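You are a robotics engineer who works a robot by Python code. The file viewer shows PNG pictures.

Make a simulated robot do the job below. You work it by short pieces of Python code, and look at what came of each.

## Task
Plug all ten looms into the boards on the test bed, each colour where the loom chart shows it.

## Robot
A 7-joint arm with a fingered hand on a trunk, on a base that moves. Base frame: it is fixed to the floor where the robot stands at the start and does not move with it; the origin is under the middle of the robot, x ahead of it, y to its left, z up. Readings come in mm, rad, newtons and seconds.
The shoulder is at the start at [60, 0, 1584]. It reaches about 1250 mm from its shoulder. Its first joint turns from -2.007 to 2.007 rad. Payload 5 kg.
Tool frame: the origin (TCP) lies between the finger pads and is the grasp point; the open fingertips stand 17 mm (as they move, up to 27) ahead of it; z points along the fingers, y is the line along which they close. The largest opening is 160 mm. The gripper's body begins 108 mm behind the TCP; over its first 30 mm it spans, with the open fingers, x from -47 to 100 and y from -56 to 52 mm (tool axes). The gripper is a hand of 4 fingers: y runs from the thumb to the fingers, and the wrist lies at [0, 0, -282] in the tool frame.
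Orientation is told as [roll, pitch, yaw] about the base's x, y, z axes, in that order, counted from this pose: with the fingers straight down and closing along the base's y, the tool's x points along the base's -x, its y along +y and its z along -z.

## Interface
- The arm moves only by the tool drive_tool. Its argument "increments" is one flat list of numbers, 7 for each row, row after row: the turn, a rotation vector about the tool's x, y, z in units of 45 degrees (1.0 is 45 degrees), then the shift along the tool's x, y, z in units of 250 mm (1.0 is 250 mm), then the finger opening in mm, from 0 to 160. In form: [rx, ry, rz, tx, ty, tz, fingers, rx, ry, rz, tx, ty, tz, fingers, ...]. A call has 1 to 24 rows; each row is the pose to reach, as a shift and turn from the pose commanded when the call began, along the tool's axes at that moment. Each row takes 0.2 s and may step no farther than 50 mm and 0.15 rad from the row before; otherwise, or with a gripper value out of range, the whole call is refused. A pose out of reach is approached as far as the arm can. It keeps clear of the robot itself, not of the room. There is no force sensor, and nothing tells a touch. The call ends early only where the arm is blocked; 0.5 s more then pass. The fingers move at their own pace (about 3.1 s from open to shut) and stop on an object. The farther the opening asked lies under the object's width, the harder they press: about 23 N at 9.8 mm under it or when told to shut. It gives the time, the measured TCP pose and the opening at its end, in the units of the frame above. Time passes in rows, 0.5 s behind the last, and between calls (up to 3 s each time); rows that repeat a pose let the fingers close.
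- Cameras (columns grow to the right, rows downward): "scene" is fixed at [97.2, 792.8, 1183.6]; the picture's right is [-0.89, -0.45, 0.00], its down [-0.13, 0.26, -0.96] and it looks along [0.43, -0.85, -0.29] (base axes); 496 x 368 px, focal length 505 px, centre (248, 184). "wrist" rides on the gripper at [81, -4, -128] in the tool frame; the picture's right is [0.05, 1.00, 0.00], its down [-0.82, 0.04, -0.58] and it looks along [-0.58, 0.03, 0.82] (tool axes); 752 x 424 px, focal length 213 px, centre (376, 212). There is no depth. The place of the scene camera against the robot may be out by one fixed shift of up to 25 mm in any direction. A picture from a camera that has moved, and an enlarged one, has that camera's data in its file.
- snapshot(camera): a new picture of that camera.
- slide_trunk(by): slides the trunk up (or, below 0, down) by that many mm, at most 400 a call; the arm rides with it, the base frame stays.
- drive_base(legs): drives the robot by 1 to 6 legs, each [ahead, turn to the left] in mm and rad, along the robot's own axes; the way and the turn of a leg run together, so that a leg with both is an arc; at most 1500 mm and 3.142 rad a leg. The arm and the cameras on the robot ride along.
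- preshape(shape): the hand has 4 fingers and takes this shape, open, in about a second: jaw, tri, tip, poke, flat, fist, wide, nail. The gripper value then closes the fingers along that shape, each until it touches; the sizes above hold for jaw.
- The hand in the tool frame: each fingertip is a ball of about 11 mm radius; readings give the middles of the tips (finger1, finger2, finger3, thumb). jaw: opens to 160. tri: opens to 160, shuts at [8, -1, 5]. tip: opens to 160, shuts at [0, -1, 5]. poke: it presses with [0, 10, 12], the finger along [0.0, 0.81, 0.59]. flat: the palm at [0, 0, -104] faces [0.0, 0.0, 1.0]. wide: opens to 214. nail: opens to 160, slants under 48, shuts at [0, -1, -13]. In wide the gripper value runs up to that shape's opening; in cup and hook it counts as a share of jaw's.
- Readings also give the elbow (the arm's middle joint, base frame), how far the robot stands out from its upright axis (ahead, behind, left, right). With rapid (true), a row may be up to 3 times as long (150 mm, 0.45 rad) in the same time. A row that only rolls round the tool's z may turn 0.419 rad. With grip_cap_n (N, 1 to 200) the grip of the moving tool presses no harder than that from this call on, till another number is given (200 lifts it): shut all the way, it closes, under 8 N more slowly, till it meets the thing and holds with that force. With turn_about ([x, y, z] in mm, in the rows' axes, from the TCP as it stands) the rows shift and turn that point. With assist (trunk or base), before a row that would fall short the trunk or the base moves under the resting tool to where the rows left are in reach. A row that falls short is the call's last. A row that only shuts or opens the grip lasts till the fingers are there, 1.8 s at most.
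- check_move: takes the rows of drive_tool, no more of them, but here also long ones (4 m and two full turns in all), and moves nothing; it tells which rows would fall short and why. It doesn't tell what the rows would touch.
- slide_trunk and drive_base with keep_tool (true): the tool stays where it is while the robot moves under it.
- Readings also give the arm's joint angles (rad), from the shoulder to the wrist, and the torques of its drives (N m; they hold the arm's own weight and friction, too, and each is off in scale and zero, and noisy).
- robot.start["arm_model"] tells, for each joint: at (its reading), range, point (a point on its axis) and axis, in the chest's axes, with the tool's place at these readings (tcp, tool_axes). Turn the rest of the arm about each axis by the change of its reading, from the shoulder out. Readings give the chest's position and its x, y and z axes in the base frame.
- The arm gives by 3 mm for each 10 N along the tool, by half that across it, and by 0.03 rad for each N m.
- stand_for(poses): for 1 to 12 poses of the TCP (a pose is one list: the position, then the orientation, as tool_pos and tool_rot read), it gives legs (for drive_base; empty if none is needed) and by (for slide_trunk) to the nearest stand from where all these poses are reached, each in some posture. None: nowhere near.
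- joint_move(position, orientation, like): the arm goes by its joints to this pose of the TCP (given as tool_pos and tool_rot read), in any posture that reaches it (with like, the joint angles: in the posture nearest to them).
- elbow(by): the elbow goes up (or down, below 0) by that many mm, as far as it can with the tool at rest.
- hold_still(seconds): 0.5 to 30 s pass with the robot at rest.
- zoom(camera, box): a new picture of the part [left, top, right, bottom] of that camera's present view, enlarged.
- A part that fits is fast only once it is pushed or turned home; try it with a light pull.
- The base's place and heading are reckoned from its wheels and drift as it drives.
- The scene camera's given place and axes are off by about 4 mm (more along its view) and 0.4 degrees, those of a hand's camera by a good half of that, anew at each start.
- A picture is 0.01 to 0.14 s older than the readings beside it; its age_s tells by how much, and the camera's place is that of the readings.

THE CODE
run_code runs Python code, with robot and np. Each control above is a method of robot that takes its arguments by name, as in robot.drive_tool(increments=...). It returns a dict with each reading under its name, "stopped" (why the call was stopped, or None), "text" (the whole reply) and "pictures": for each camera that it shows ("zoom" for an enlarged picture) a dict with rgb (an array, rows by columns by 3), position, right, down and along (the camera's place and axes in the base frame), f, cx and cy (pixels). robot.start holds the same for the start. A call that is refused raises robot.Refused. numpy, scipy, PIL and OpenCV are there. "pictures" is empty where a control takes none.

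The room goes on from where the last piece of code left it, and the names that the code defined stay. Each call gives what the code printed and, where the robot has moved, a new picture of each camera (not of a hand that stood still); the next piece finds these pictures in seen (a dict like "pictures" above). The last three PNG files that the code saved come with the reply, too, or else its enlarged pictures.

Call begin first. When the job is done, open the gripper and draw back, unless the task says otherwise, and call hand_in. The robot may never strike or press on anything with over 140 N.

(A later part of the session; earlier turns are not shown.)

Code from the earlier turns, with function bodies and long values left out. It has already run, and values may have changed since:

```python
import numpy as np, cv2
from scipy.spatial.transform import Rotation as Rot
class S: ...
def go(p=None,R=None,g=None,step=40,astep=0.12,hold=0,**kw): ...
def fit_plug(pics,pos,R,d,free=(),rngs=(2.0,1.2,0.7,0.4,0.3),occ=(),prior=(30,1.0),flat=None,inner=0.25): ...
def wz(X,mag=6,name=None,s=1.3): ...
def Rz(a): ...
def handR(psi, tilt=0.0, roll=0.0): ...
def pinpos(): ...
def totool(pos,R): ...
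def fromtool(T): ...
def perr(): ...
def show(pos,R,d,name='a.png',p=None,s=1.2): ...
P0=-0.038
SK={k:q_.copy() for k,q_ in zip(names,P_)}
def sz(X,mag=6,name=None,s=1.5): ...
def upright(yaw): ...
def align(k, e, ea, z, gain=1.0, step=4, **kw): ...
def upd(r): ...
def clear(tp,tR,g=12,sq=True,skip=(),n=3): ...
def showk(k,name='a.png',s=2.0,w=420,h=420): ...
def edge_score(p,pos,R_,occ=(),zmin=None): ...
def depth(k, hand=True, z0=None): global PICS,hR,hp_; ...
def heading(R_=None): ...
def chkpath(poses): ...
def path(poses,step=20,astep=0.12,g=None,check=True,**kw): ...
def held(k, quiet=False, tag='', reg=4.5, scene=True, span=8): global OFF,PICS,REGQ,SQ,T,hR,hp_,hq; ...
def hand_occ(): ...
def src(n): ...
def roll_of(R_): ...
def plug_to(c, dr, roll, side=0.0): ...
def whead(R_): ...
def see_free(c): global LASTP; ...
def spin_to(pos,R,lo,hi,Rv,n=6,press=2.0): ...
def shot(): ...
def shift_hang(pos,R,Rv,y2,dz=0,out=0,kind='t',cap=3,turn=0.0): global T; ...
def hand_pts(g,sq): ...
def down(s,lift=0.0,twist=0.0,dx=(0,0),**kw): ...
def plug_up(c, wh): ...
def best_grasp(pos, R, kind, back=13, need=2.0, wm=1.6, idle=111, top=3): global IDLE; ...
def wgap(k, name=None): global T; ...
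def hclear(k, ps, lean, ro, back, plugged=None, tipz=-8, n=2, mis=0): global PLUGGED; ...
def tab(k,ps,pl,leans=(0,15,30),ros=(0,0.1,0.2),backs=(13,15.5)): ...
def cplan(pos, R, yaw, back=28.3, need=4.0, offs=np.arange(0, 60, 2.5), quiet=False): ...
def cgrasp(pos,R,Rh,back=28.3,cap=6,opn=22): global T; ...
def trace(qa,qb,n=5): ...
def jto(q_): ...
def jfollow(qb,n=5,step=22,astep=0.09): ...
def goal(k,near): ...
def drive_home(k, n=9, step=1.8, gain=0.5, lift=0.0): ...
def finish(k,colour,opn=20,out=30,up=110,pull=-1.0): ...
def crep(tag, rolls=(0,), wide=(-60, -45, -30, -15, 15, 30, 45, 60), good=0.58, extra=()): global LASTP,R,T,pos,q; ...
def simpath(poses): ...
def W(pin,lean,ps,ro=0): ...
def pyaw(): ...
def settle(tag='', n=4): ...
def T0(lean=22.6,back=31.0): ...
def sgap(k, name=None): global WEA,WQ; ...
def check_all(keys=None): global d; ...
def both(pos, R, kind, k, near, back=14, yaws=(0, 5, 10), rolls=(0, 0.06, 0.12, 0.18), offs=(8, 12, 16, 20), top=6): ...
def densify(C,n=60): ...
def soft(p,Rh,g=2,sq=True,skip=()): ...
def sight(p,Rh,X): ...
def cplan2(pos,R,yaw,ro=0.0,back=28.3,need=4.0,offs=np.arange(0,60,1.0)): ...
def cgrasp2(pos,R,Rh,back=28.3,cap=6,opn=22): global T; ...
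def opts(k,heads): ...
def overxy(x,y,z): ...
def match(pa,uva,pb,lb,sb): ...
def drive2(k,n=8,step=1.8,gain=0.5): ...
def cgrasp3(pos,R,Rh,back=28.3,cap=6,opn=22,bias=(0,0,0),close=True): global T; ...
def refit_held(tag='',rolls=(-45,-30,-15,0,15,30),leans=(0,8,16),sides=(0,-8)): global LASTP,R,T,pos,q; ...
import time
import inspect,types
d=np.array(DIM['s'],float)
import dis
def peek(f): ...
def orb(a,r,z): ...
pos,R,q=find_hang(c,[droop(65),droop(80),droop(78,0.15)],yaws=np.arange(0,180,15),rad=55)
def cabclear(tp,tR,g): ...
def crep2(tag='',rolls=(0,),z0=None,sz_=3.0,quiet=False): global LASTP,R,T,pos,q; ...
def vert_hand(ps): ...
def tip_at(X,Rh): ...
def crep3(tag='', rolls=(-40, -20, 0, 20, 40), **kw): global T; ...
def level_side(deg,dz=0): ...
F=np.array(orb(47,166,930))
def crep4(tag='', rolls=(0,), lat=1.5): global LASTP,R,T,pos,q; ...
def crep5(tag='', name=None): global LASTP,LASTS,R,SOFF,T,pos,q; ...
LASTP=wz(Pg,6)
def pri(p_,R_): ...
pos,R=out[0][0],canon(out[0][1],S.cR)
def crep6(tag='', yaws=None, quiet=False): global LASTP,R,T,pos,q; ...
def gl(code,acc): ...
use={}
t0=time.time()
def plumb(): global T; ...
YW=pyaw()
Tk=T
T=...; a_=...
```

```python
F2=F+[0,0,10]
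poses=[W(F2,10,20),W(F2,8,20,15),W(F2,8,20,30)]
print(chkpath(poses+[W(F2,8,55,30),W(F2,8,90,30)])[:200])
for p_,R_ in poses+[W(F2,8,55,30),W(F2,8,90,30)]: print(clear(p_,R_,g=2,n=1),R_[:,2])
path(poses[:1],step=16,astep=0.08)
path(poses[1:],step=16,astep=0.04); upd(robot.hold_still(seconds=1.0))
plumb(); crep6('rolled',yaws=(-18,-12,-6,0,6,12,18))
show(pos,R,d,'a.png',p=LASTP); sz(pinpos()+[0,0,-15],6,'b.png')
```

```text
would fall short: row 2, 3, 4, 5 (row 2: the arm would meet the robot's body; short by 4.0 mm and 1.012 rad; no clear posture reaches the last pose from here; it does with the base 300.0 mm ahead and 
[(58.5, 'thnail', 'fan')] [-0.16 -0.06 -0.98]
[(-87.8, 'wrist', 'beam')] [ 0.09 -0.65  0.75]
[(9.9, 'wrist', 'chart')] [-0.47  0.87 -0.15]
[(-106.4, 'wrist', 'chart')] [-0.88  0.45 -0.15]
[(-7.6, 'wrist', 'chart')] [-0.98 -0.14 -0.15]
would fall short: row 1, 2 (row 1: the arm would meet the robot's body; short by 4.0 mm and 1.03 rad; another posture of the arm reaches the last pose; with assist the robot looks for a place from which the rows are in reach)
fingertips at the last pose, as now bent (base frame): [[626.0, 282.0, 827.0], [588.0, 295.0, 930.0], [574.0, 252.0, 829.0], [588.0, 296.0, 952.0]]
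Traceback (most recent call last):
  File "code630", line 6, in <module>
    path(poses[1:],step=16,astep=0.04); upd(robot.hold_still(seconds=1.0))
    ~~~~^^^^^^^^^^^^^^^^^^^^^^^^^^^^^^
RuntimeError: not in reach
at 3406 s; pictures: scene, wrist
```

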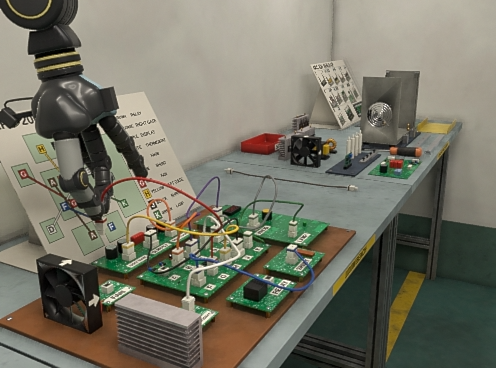

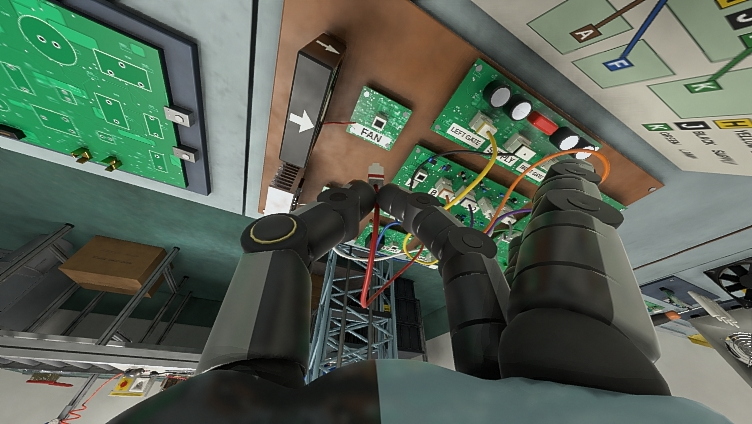

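```python
rr=np.radians(28)
poses=[W(F2,8,20,rr/2),W(F2,8,20,rr)]
print(chkpath(poses+[W(F2,8,55,rr),W(F2,8,90,rr)])[:200])
ok=True
for p_,R_ in poses+[W(F2,8,55,rr),W(F2,8,90,rr)]:
    c_=clear(p_,R_,g=2,n=1); print(c_,R_[:,2]); ok&=c_[0][0]>15
assert ok
path(poses,step=16,astep=0.04); upd(robot.hold_still(seconds=1.0))
plumb(); crep6('rolled',yaws=(-18,-12,-6,0,6,12,18))
show(pos,R,d,'a.png',p=LASTP); sz(pinpos()+[0,0,-15],6,'b.png')
```

```text
every row is in reach
fingertips at the last pose, as now bent (base frame): [[688.0, 326.0, 999.0], [599.0, 293.0, 941.0], [684.0, 267.0, 1007.0], [578.0, 293.0, 933.0]]
[(57.4, 'thnail', 'fan')] [-0.05 -0.27 -0.96]
[(56.9, 'th', 'fan')] [ 0.03 -0.48 -0.87]
[(59.8, 'thnail', 'fan')] [ 0.3  -0.38 -0.87]
[(64.0, 'thnail', 'fan')] [ 0.46 -0.14 -0.87]
rolled top [ 3.18 -0.66 14.38] lean 8.7 side -27.4 nose [ 0.01 -0.01 -1.  ] world -69.6 q 0.89 idle 115.1 114.5
at 3411 s; pictures: scene, wrist, a.png, b.png
```

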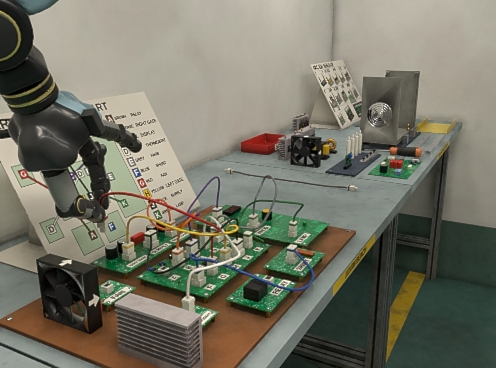

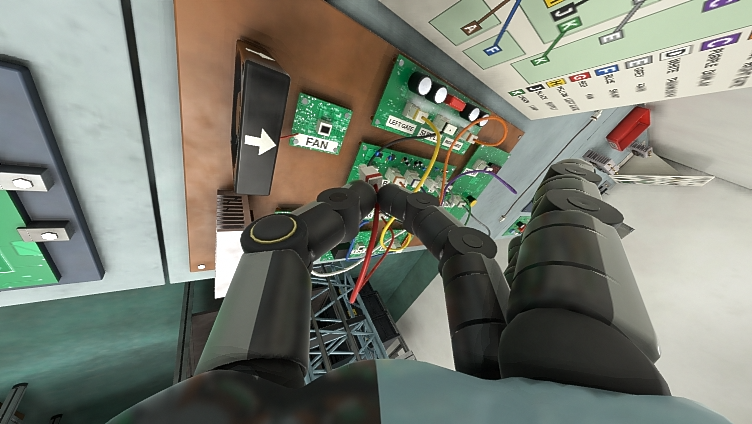

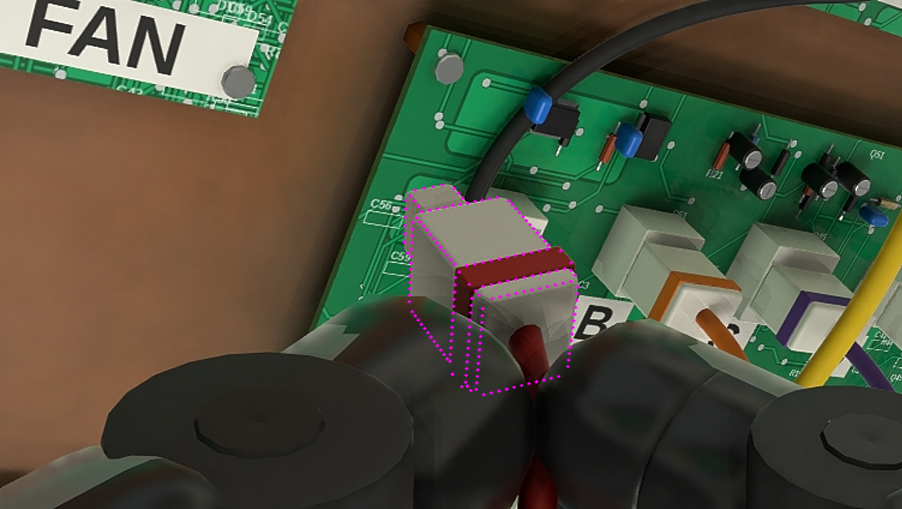

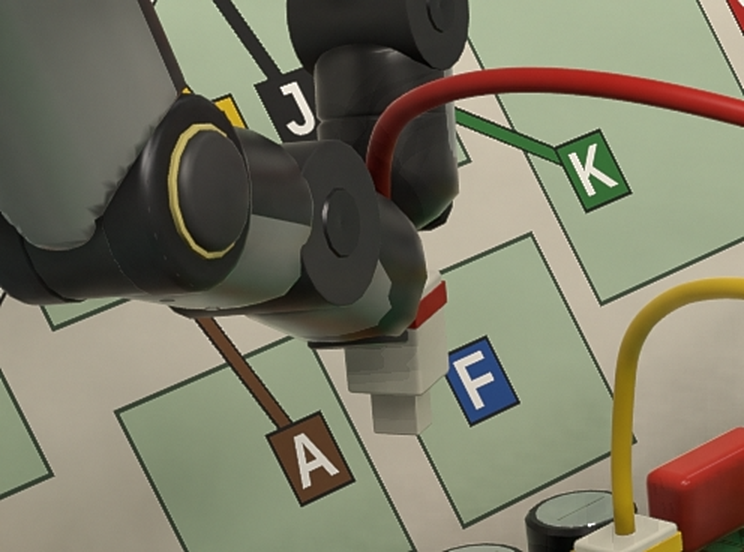

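```python
rr=np.radians(40)
poses=[W(F2,8,20,rr),W(F2,8,45,rr),W(F2,8,90,rr)]
print(chkpath(poses)[:100]); assert min(clear(p_,R_,g=2,n=1)[0][0] for p_,R_ in poses)>15
path(poses[:1],step=16,astep=0.04); upd(robot.hold_still(seconds=0.8))
crep6('r40',yaws=(-18,-12,-6,0,6,12,18))
if q<0.75: plumb(); crep6('r40 plumb',yaws=(-18,-12,-6,0,6,12,18))
path(poses[1:2],step=16,astep=0.04); upd(robot.hold_still(seconds=0.8))
crep6('45',yaws=np.arange(-30,31,6))
show(pos,R,d,'a.png',p=LASTP); sz(pinpos()+[0,0,-15],6,'b.png')
```

```text
every row is in reach
fingertips at the last pose, as now bent (base frame): [[673.0, 326.0, 1018.0]
r40 top [ 3.03 -0.44 15.26] lean 8.7 side -27.4 nose [ 0.05 -0.11 -0.99] world -69.5 q 0.47 idle 115.1 114.5
r40 plumb top [ 3.45 -0.36 14.48] lean 8.5 side -39.8 nose [ 0.01 -0.   -1.  ] world -69.5 q 0.83 idle 115.1 114.5
45 top [ 3.62 -0.5  14.98] lean 8.7 side -39.4 nose [ 0.01 -0.   -1.  ] world -64.3 q 0.87 idle 115.1 114.5
at 3417 s; pictures: scene, wrist, a.png, b.png
```

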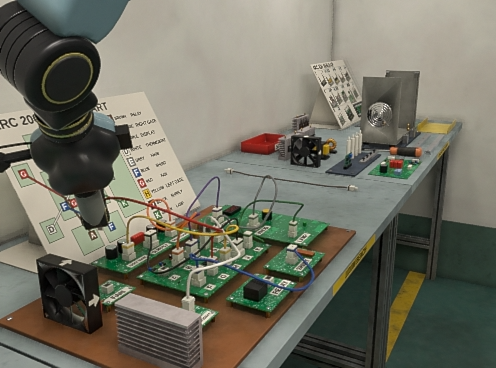

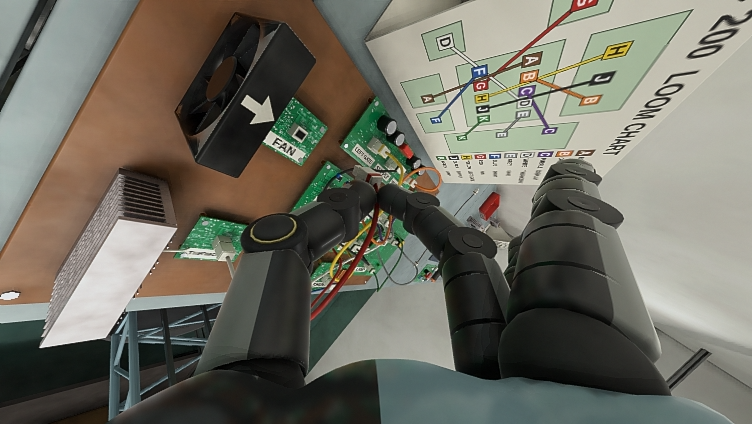

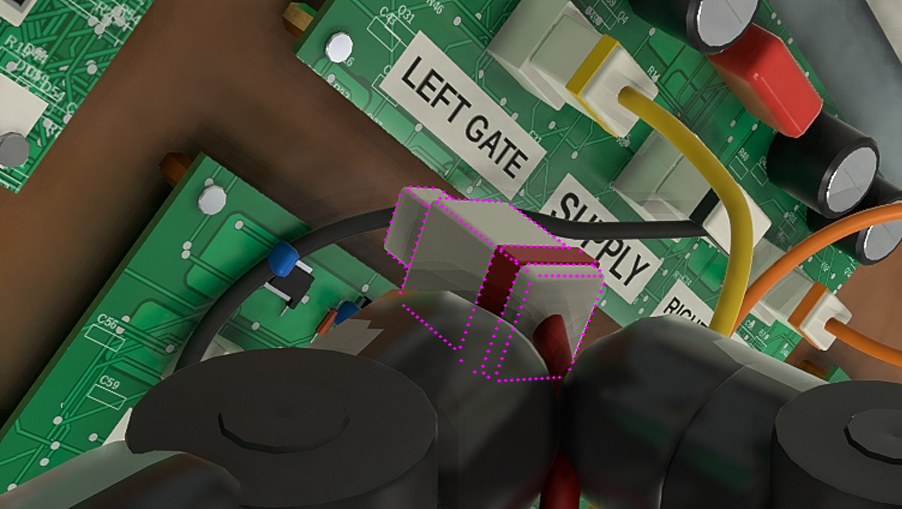

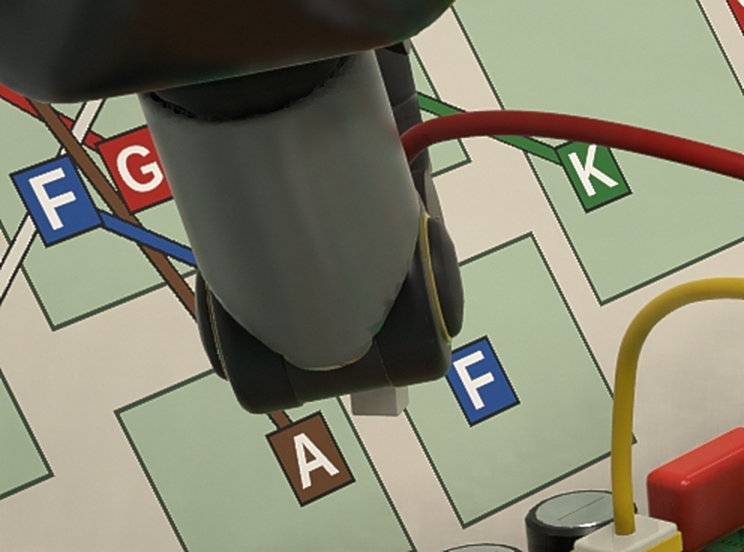

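```python
poses=[W(F2,8,75,rr),W(F2,8,100,rr)]
print(chkpath(poses)[:100]); print([clear(p_,R_,g=2,n=1)[0] for p_,R_ in poses]); assert min(clear(p_,R_,g=2,n=1)[0][0] for p_,R_ in poses)>15
for ps_ in poses:
    path([ps_],step=16,astep=0.04); upd(robot.hold_still(seconds=0.8))
    crep6('%.0f'%np.degrees(heading()),yaws=np.arange(-36,31,6))
show(pos,R,d,'a.png',p=LASTP)
```

```text
every row is in reach
fingertips at the last pose, as now bent (base frame): [[666.0, 340.0, 1018.0]
[(60.6, 'th', 'fan'), (63.7, 'thnail', 'fan')]
75 top [ 4.26 -0.32 14.82] lean 8.4 side -39.3 nose [ 0.01  0.   -1.  ] world -32.3 q 0.81 idle 115.1 114.5
100 top [ 4.34 -0.13 15.35] lean 7.9 side -39.3 nose [ 0.01  0.   -1.  ] world -9.2 q 0.73 idle 115.1 114.5
at 3425 s; pictures: scene, wrist, a.png
```

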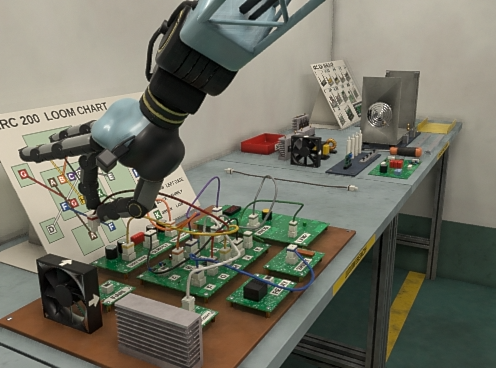

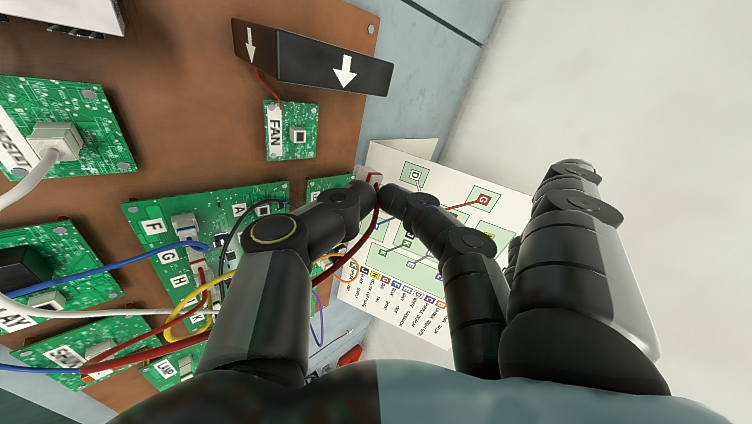

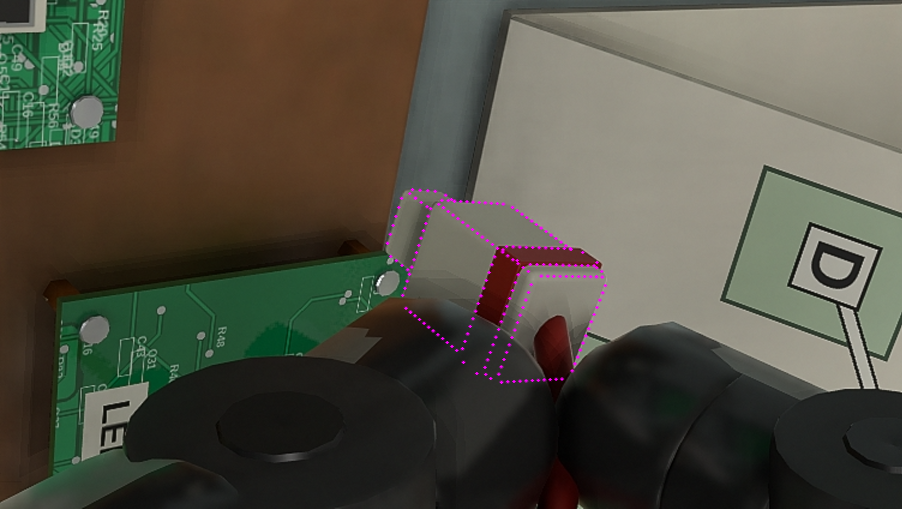

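```python
path([W(F2,8,108.5,rr)],step=16,astep=0.02); upd(robot.hold_still(seconds=1.0))
path([W(F2,8,108.5,rr-0.15)],step=16,astep=0.02)
path([W(F2,8,100,0.2),W(F,5,75,0)],step=16,astep=0.06); upd(robot.hold_still(seconds=1.5))
YW=0; plumb(); crep6('level',yaws=np.arange(-18,19,6))
show(pos,R,d,'a.png',p=LASTP)
```

```text
level top [ 4.73 -1.61 13.18] lean 4.9 side 0.6 nose [ 0.01 -0.   -1.  ] world 3.0 q 0.83 idle 115.1 114.5
at 3438 s; pictures: scene, wrist, a.png
```

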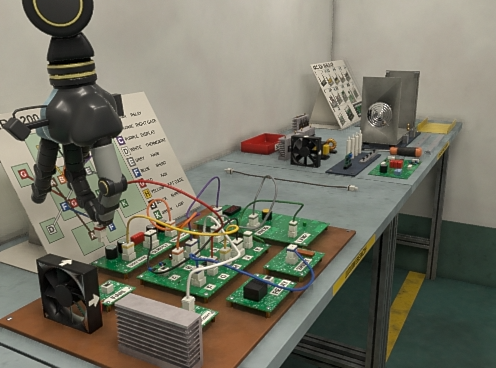

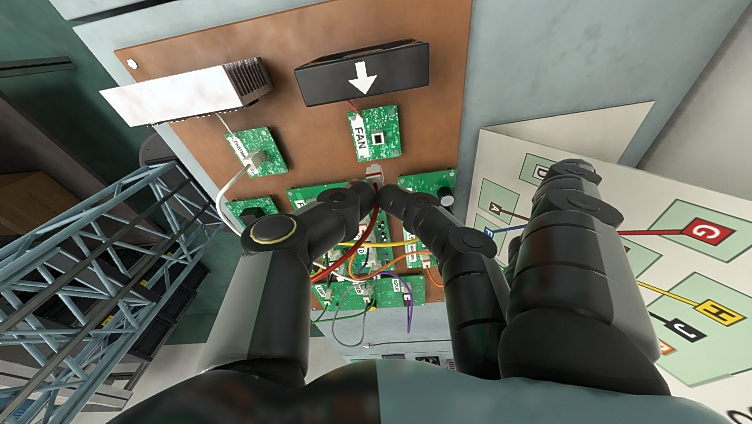

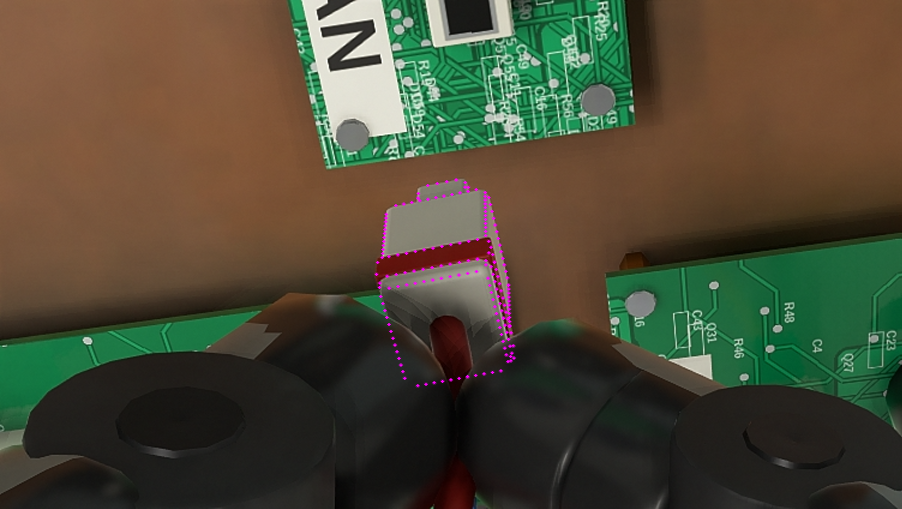

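```python
path([W(F,13,72)],step=16,astep=0.05); upd(robot.hold_still(seconds=1.0))
YW=3; plumb(); crep6('13',yaws=(-6,0,6))
Rh=S.cR.copy()
for z in (20,-8,-13): print(clear(tip_at(SK['FAN']+[0,0,z],Rh),Rh,g=2,skip=('FAN',)))
go(tip_at(SK['FAN']+[0,0,20],Rh),Rh,step=8,quiet=True); upd(robot.hold_still(seconds=1.0))
crep6('20',yaws=(-6,0,6))
OFF=np.zeros(3); e,ea=held('FAN',reg=6); showk('FAN')
```

```text
13 top [ 4.31 -1.61 13.5 ] lean 12.6 side 0.8 nose [ 0.01 -0.01 -1.  ] world 3.6 q 0.80 idle 115.1 114.5
[(32.5, 'th', 'fan'), (52.1, 'idle+30', 'chart'), (54.4, 'idle-30', 'cap1')]
[(21.0, 'th', 'fan'), (30.4, 'f2nail', 'fanb'), (31.1, 'idle-30', 'cap1')]
[(18.6, 'th', 'fan'), (25.4, 'f2nail', 'fanb'), (27.7, 'idle-30', 'cap1')]
20 top [ 4.12 -1.61 13.72] lean 12.8 side 0.7 nose [ 0.01 -0.01 -1.  ] world 3.5 q 0.86 idle 115.1 114.5
 tip [-1.92 -0.64 17.12] ang [-0.5 -0.6  3.4] q 0.89 reg 36 24 dq 1.89 pin [ -1.34  -1.62 -33.14] piv 77 OFF [1.9  0.51 2.83] g 0.0
at 3444 s; pictures: scene, wrist, a.png
```

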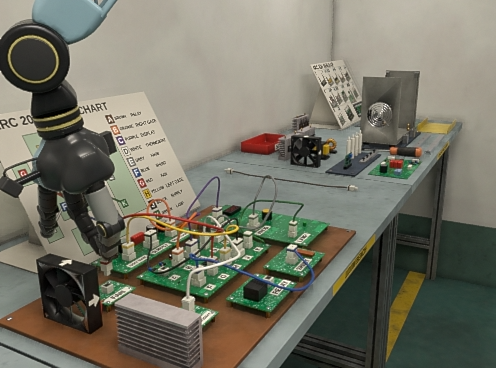

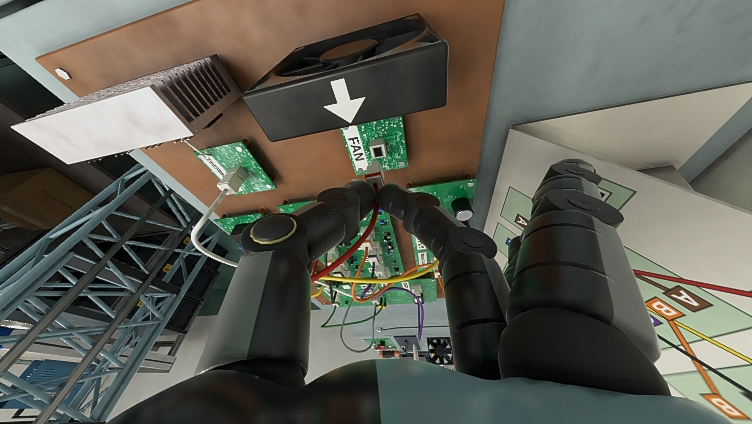

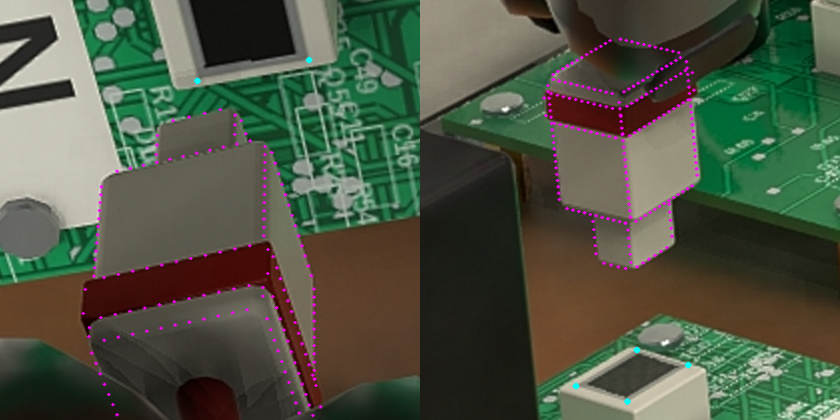

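```python
for z in (8,3,1.2):
    align('FAN',e,ea,z,gain=0.0,step=2.5); upd(robot.hold_still(seconds=1.0)); e,ea=held('FAN',tag=str(z))
showk('FAN')
```

```text
8 tip [-0.27  0.29  7.98] ang [-0.5 -0.6  3.3] q 0.82 reg 26 12 dq 1.98 pin [ -1.38  -1.56 -33.13] piv 77 OFF [2.15 0.19 2.87] g 0.0
3 tip [ 0.54 -0.66  2.38] ang [-0.6 -0.6  3.4] q 0.77 reg 16 12 dq 2.24 pin [ -1.34  -1.73 -32.94] piv 77 OFF [1.65 0.94 3.68] g 0.0
1.2 tip [-0.64 -0.07  1.09] ang [-0.7 -0.7  3.3] q 0.79 reg 14 12 dq 2.21 pin [ -1.37  -1.78 -32.86] piv 77 OFF [2.33 0.99 3.85] g 0.0
at 3450 s; pictures: scene, wrist, a.png
```

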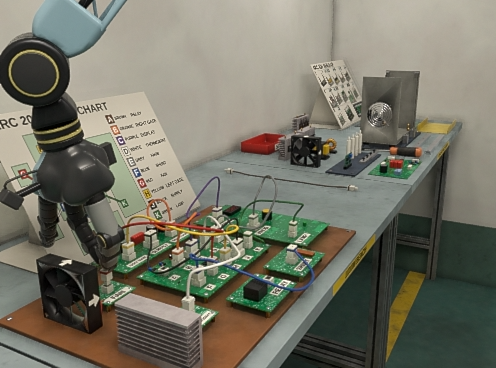

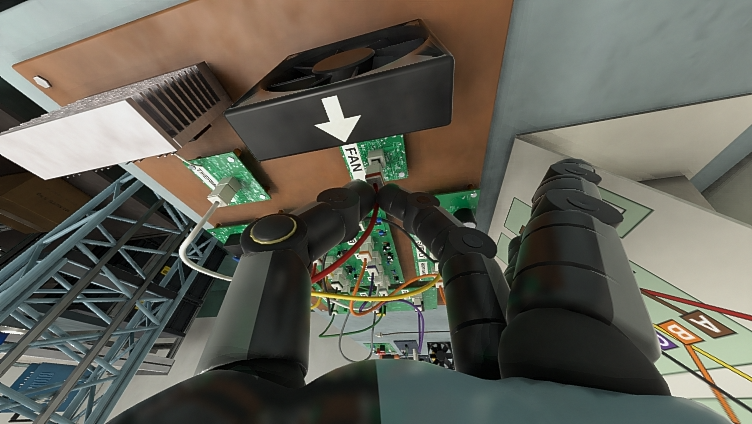

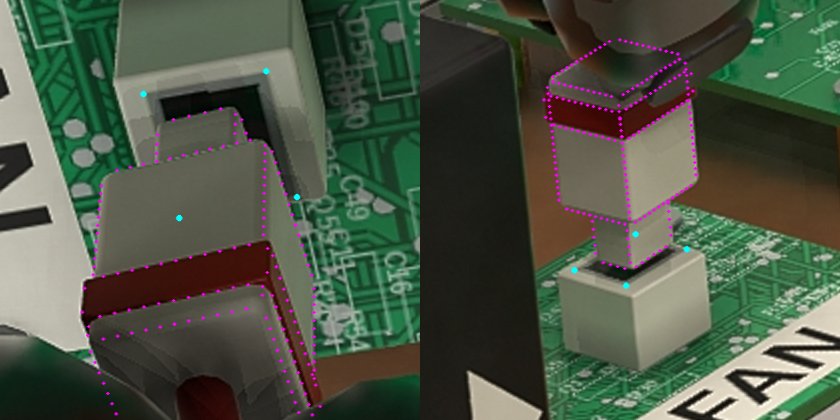

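```python
align('FAN',e*np.array([0.7,0.7,1]),ea,e[2],gain=0.0,step=1.5); upd(robot.hold_still(seconds=0.8))
G0=perr()[0]
down(2.5); upd(robot.hold_still(seconds=0.6)); e,ea=held('FAN',tag='in1',reg=0); print(perr()[0]-G0)
if np.abs(ea[:2]).max()<0.05:
    down(1.5); upd(robot.hold_still(seconds=0.6)); e,ea=held('FAN',tag='in2',reg=0); print(perr()[0]-G0)
showk('FAN')
```

```text
in1 tip [ 0.2  -0.14 -0.64] ang [-2.7 -2.5 -0.7] q 0.84 reg 0 0 dq 2.09 pin [ -2.52  -2.59 -32.53] piv 79 OFF [2.22 0.61 3.3 ] g 0.0
[-1.3  -0.39  0.6 ]
in2 tip [ 0.11 -0.02 -1.18] ang [-4.7 -2.2 -0.9] q 0.79 reg 0 0 dq 1.93 pin [ -2.56  -3.59 -32.15] piv 81 OFF [2.09 0.14 2.64] g 0.0
[-1.69  0.21  1.49]
at 3454 s; pictures: scene, wrist, a.png
```

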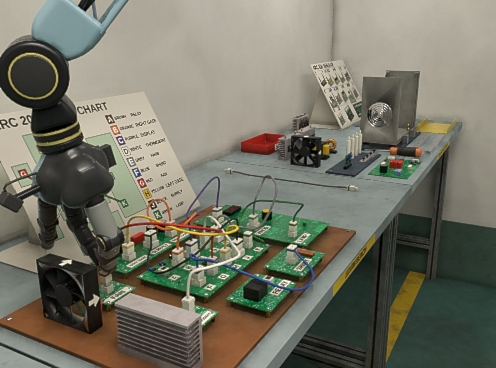

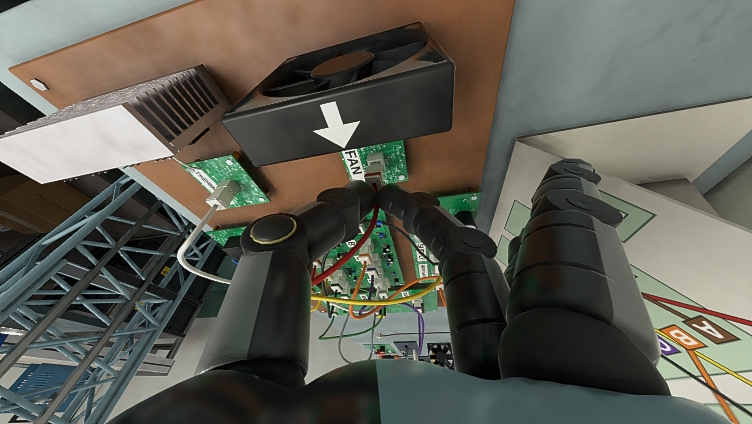

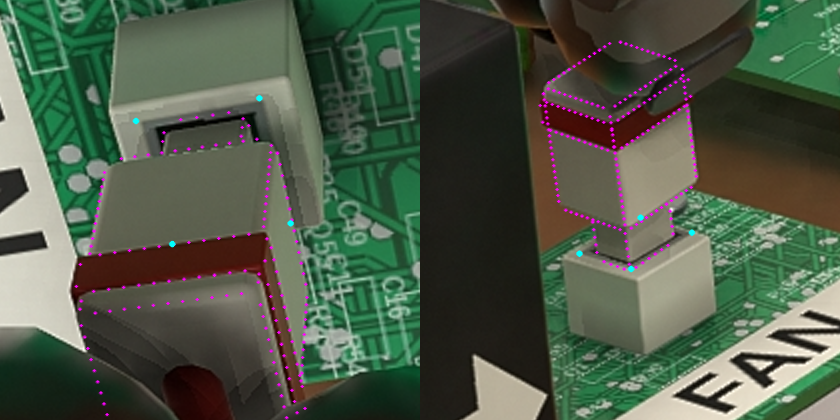

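```python
def stepin(k,dz,gain=0.9,tag=''):
    global e,ea
    up=-hR[:,2]; dx=-(Rz(-P0)@up)[:2]*27*gain
    dx=np.clip(dx,-2,2); down(dz,dx=dx); upd(robot.hold_still(seconds=0.5))
    e,ea=held(k,reg=0,quiet=True)
    print(tag,'dx',dx,'tip',e,'ang',np.degrees(ea).round(1),'q %.2f dq %.2f'%(hq,SQ),'stub',pinpos()-(hp_+OFF-18*hR[:,2]),'give',perr()[0]-G0)
stepin('FAN',0.0); stepin('FAN',0.8); 
if np.abs(ea[:2]).max()<0.09: stepin('FAN',0.8)
showk('FAN')
```

```text
dx [ 1.01 -1.95] tip [-0.26  0.18 -0.81] ang [-0.3  1.5 -0.4] q 0.80 dq 2.17 stub [ 1.36 -2.93 13.81] give [-1.02  1.18 -0.7 ]
 dx [-0.65 -0.17] tip [ 0.09  0.16 -1.54] ang [ 0.5 -2.6 -0.7] q 0.81 dq 2.10 stub [ 2.16 -2.98 13.3 ] give [-0.78  0.93  1.1 ]
 dx [1.1  0.24] tip [ 0.44 -0.12 -1.86] ang [-1.3 -1.8 -0.3] q 0.84 dq 2.17 stub [ 2.63 -3.03 13.17] give [-1.18  1.33  1.2 ]
at 3458 s; pictures: scene, wrist, a.png
```

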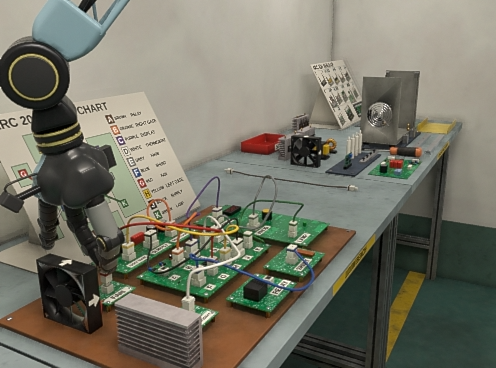

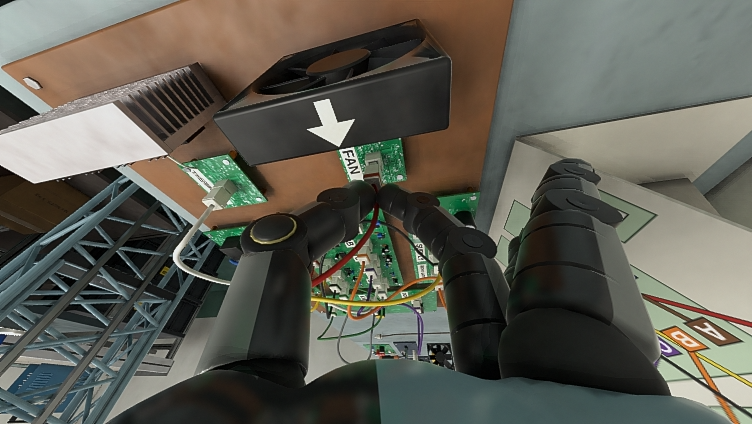

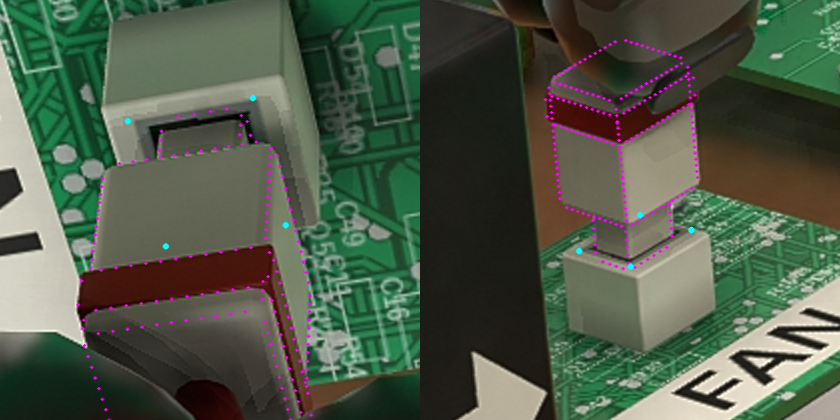

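```python
for i in range(5):
    stepin('FAN',1.0,gain=0.8)
    if np.abs(ea[:2]).max()>0.1 or hq<0.5: break
showk('FAN')
```

```text
dx [ 0.69 -0.45] tip [ 0.83 -0.5  -2.53] ang [-3.  -1.8 -0.6] q 0.51 dq 1.86 stub [ 3.   -3.58 13.3 ] give [-0.45  0.58  0.31]
 dx [ 0.71 -1.09] tip [ 1.65 -1.19 -2.96] ang [-3.  -1.8 -0.6] q 0.46 dq 1.72 stub [ 3.   -3.58 13.3 ] give [-0.83  0.7   1.11]
at 3460 s; pictures: scene, wrist, a.png
```

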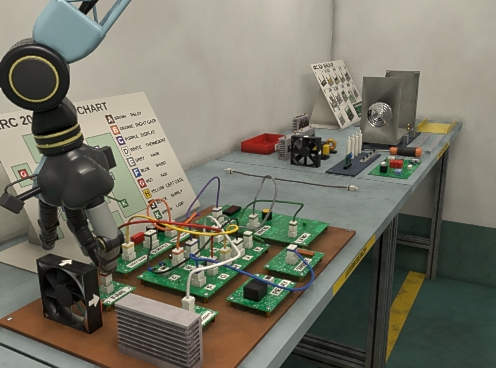

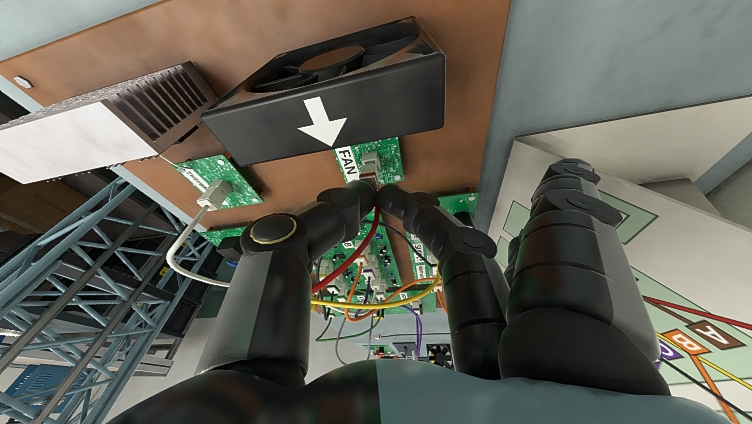

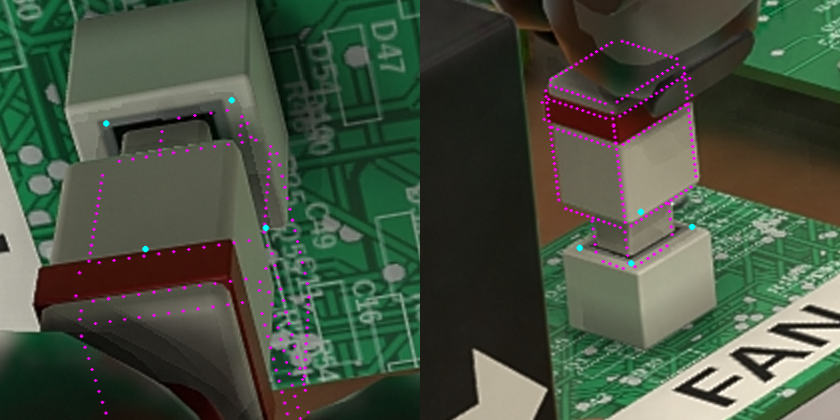

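```python
print(src('wgap')); print(src('wdepth')); print(src('depth')); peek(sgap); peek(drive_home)
print(wgap('FAN','a.png'))
print(depth('FAN'))
sz(SK['FAN']+[0,0,18],6,'b.png')
```

```text
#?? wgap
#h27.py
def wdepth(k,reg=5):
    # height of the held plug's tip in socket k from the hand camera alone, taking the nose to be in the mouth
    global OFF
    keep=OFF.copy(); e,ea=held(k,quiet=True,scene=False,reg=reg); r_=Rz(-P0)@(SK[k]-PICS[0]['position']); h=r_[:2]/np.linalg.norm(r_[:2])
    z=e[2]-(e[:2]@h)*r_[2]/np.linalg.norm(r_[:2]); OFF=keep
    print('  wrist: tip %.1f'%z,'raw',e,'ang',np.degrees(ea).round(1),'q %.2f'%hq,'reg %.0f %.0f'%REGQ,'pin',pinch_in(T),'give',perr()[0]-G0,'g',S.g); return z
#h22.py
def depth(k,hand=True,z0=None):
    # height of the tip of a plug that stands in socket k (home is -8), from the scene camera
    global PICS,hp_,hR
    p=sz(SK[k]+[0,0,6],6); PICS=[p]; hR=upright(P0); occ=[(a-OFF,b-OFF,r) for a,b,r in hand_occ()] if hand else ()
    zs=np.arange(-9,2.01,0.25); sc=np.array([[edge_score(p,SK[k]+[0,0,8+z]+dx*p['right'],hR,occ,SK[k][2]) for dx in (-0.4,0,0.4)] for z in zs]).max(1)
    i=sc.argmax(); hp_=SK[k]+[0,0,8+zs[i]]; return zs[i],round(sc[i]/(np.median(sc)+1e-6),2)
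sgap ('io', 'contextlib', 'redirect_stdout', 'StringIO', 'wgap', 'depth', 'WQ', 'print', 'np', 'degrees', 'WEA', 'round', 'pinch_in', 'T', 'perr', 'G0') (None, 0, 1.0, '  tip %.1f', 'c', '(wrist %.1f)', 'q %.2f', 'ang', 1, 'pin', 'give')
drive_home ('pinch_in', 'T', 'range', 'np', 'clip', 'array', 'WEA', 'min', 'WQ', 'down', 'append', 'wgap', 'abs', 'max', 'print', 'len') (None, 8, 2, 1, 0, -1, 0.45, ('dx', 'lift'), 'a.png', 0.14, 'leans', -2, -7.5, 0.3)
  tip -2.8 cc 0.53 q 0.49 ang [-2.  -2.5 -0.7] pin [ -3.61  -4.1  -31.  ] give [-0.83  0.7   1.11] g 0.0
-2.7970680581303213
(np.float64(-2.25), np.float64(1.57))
at 3460 s; pictures: a.png, b.png
```

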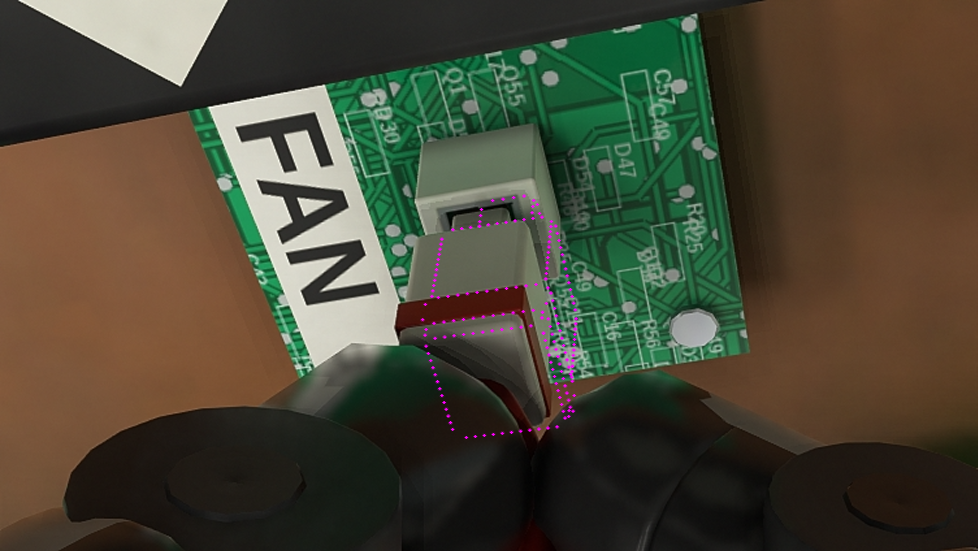

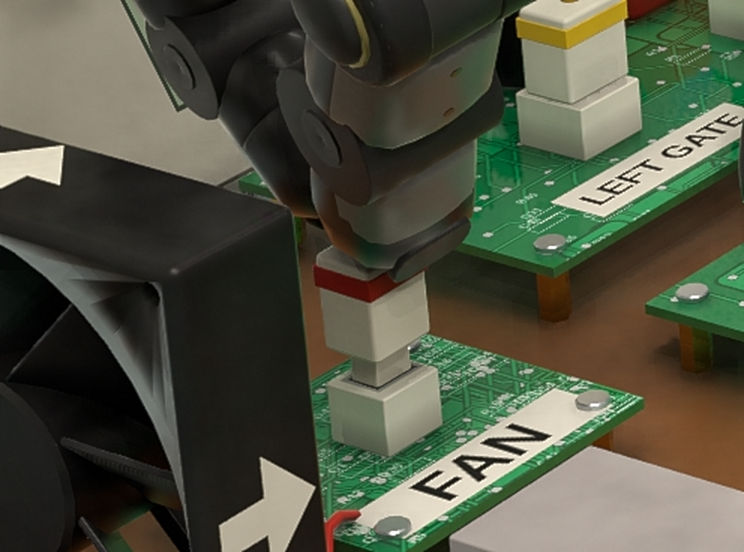

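```python
def insock(k,tag='',name=None):
    # plug standing in socket k: fit from the socket's axis
    global T,hp_,hR,hq
    zs,cf=depth(k); Rw=max([upright(P0),upright(P0+np.pi)],key=lambda R_:np.trace(R_.T@fromtool(T)[1]))
    pw_=wz(SK[k]+OFF+[0,0,8],6); occ=hand_occ(); Pg=SK[k]+OFF+[0,0,8+zs]
    pri=lambda p_,R_:(p_+8*R_[:,2]-(SK[k]+OFF+[0,0,zs]))/np.array([1.0,1.0,0.6])
    st=[]
    for ax_ in (-4,0,4):
        for ay_ in (-4,0,4):
            R1=Rot.from_rotvec(np.radians([ax_,ay_,0])).as_matrix()@Rw
            for dx in (-1,0,1):
                for dy in (-1,0,1):
                    P1=SK[k]+OFF+[dx,dy,zs]-8*R1[:,2]; st.append((edge_score(pw_,P1,R1,occ,SK[k][2]+OFF[2]),P1,R1))
    st.sort(key=lambda s:-s[0])
    P1,R1,_,hq=max([fit_plug([pw_],P1,R1,d,rngs=(1.0,0.6,0.4,0.3),occ=occ,flat=pri,zmin=SK[k][2]+OFF[2]) for _,P1,R1 in st[:4]],key=lambda r:r[3])
    T=totool(P1,R1); hp_=P1-OFF; hR=R1; ea_=Rot.from_matrix(R1@Rw.T).as_rotvec()
    top=P1-18*R1[:,2]; ft=np.array(S.r['fingertips'])
    print(tag,'depth',zs,cf,'ang',np.degrees(ea_).round(1),'q %.2f'%hq,'thumb-top',S.cp+S.cR@ft[3]-top,'f2-top',S.cp+S.cR@ft[1]-top,'give',perr()[0]-G0)
    if name: show(P1,R1,d,name,p=pw_)
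    return zs,ea_
zs,ea=insock('FAN','now','a.png')
```

```text
now depth -2.25 1.56 ang [-2.2 -1.7 -0.5] q 0.79 thumb-top [-7.04 -1.31 10.75] f2-top [13.03 -8.81  9.83] give [-0.83  0.7   1.11]
at 3460 s; pictures: a.png
```

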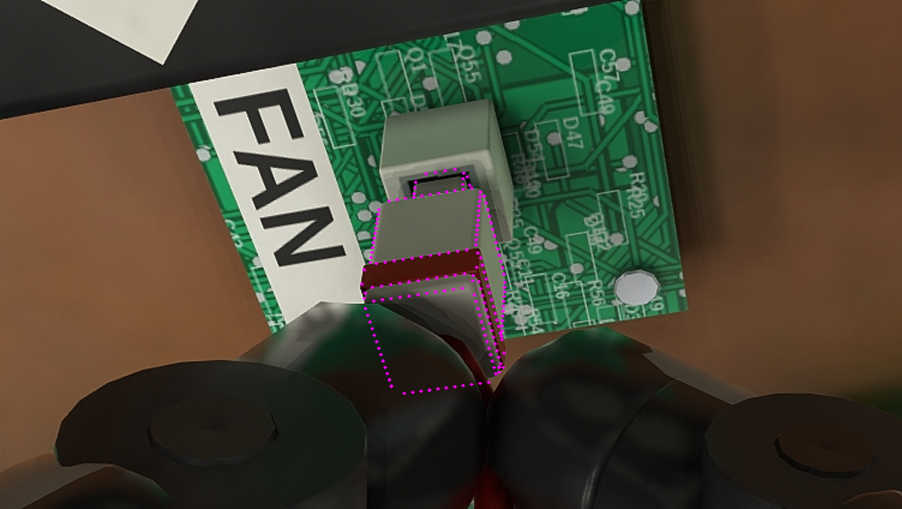

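```python
for i in range(7):
    dx=np.clip(-(Rz(-P0)@(-hR[:,2]))[:2]*27*0.5,-1,1) if hq>0.55 else np.zeros(2)
    down(1.3,dx=dx); upd(robot.hold_still(seconds=0.5))
    zs,ea=insock('FAN','s%d'%i,'a.png')
    if np.abs(ea[:2]).max()>0.1 or (perr()[0]-G0)[2]>5.5 or zs<-8.2: break
sz(SK['FAN']+[0,0,18],6,'b.png')
```

```text
s0 depth -2.25 1.61 ang [-1.9 -1.1 -0.4] q 0.81 thumb-top [-6.76 -1.93  9.62] f2-top [13.3  -9.43  8.71] give [ 0.15 -0.09  1.32]
s1 depth -2.0 1.64 ang [-0.3 -2.1 -0.5] q 0.84 thumb-top [-6.84 -2.47  8.69] f2-top [13.23 -9.96  7.78] give [-0.19  0.27  2.32]
s2 depth -3.25 1.67 ang [-1.7 -0.9 -0.4] q 0.91 thumb-top [-7.08 -2.61  8.42] f2-top [ 12.98 -10.11   7.51] give [-1.37  0.85  3.21]
s3 depth -3.75 1.69 ang [ 0.  -1.4 -0.3] q 0.88 thumb-top [-7.08 -2.83  7.89] f2-top [ 12.99 -10.32   6.98] give [-2.19  0.05  3.11]
s4 depth -4.25 1.78 ang [-1.2 -0.8 -0.4] q 0.86 thumb-top [-7.16 -3.35  7.27] f2-top [ 12.91 -10.85   6.36] give [-0.42  0.42  3.22]
s5 depth -6.25 2.28 ang [-0.6 -0.   0.4] q 0.89 thumb-top [-7.12 -3.28  7.62] f2-top [ 12.94 -10.77   6.7 ] give [-1.21  0.81  3.52]
s6 depth -7.5 2.19 ang [-0.5 -0.5  0.6] q 0.83 thumb-top [-6.86 -3.28  7.65] f2-top [ 13.21 -10.78   6.74] give [-1.62 -0.04  3.52]
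at 3468 s; pictures: scene, wrist, a.png, b.png
```

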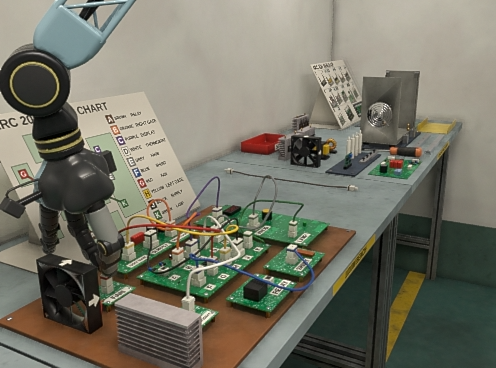

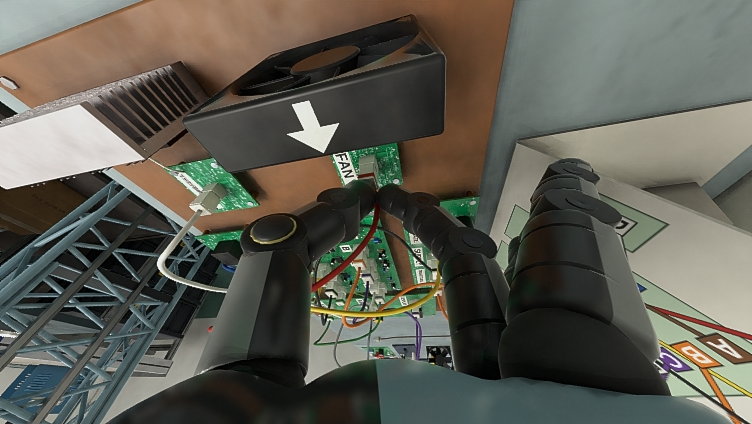

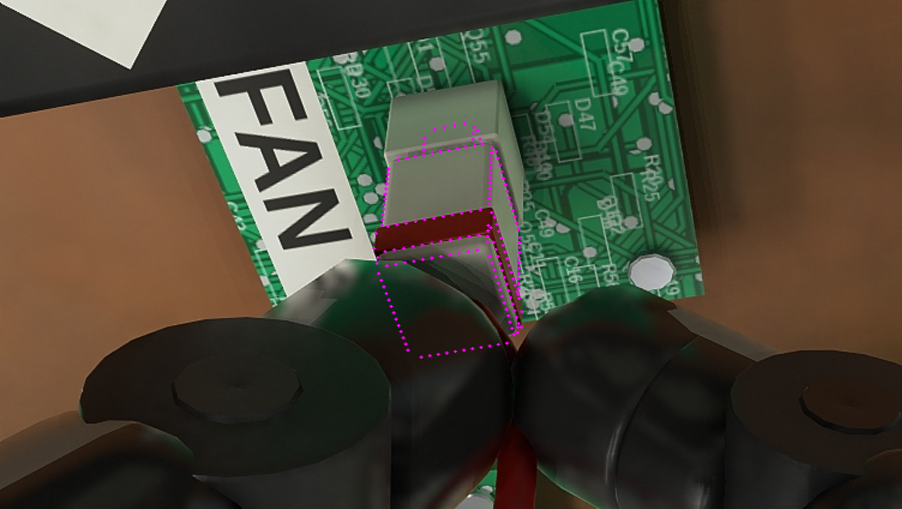

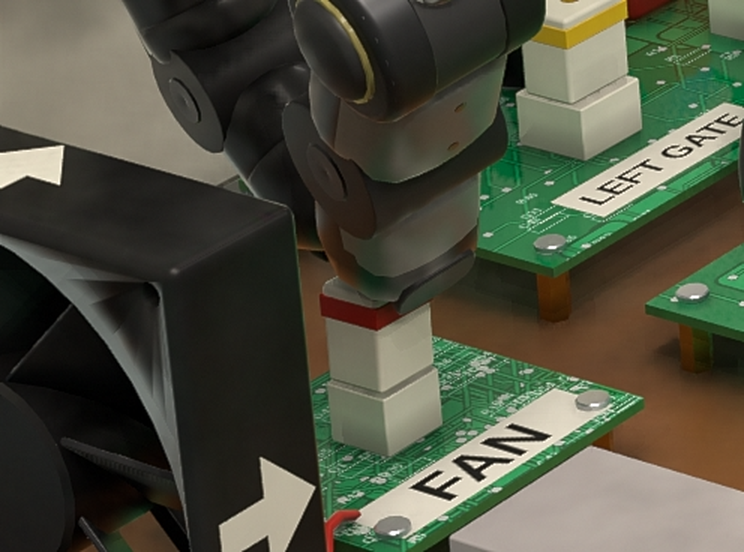

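```python
for i in range(3):
    down(1.2); upd(robot.hold_still(seconds=0.5))
    zs,ea=insock('FAN','t%d'%i,'a.png')
    if np.abs(ea[:2]).max()>0.1 or (perr()[0]-G0)[2]>5.5: break
sz(SK['FAN']+[0,0,18],6,'b.png')
```

```text
t0 depth -8.25 2.57 ang [-1.1  0.   0.2] q 0.90 thumb-top [-7.14 -3.36  7.36] f2-top [ 12.92 -10.85   6.45] give [-1.81  0.56  4.22]
t1 depth -8.25 2.45 ang [-1.6 -1.  -0.3] q 0.85 thumb-top [-7.03 -4.1   6.3 ] f2-top [ 13.04 -11.59   5.39] give [-0.8   0.85  4.22]
t2 depth -8.5 2.7 ang [-2.9 -0.6 -0.8] q 0.87 thumb-top [-7.4  -4.5   5.46] f2-top [ 12.66 -12.     4.55] give [-1.    1.25  5.32]
at 3471 s; pictures: scene, wrist, a.png, b.png
```

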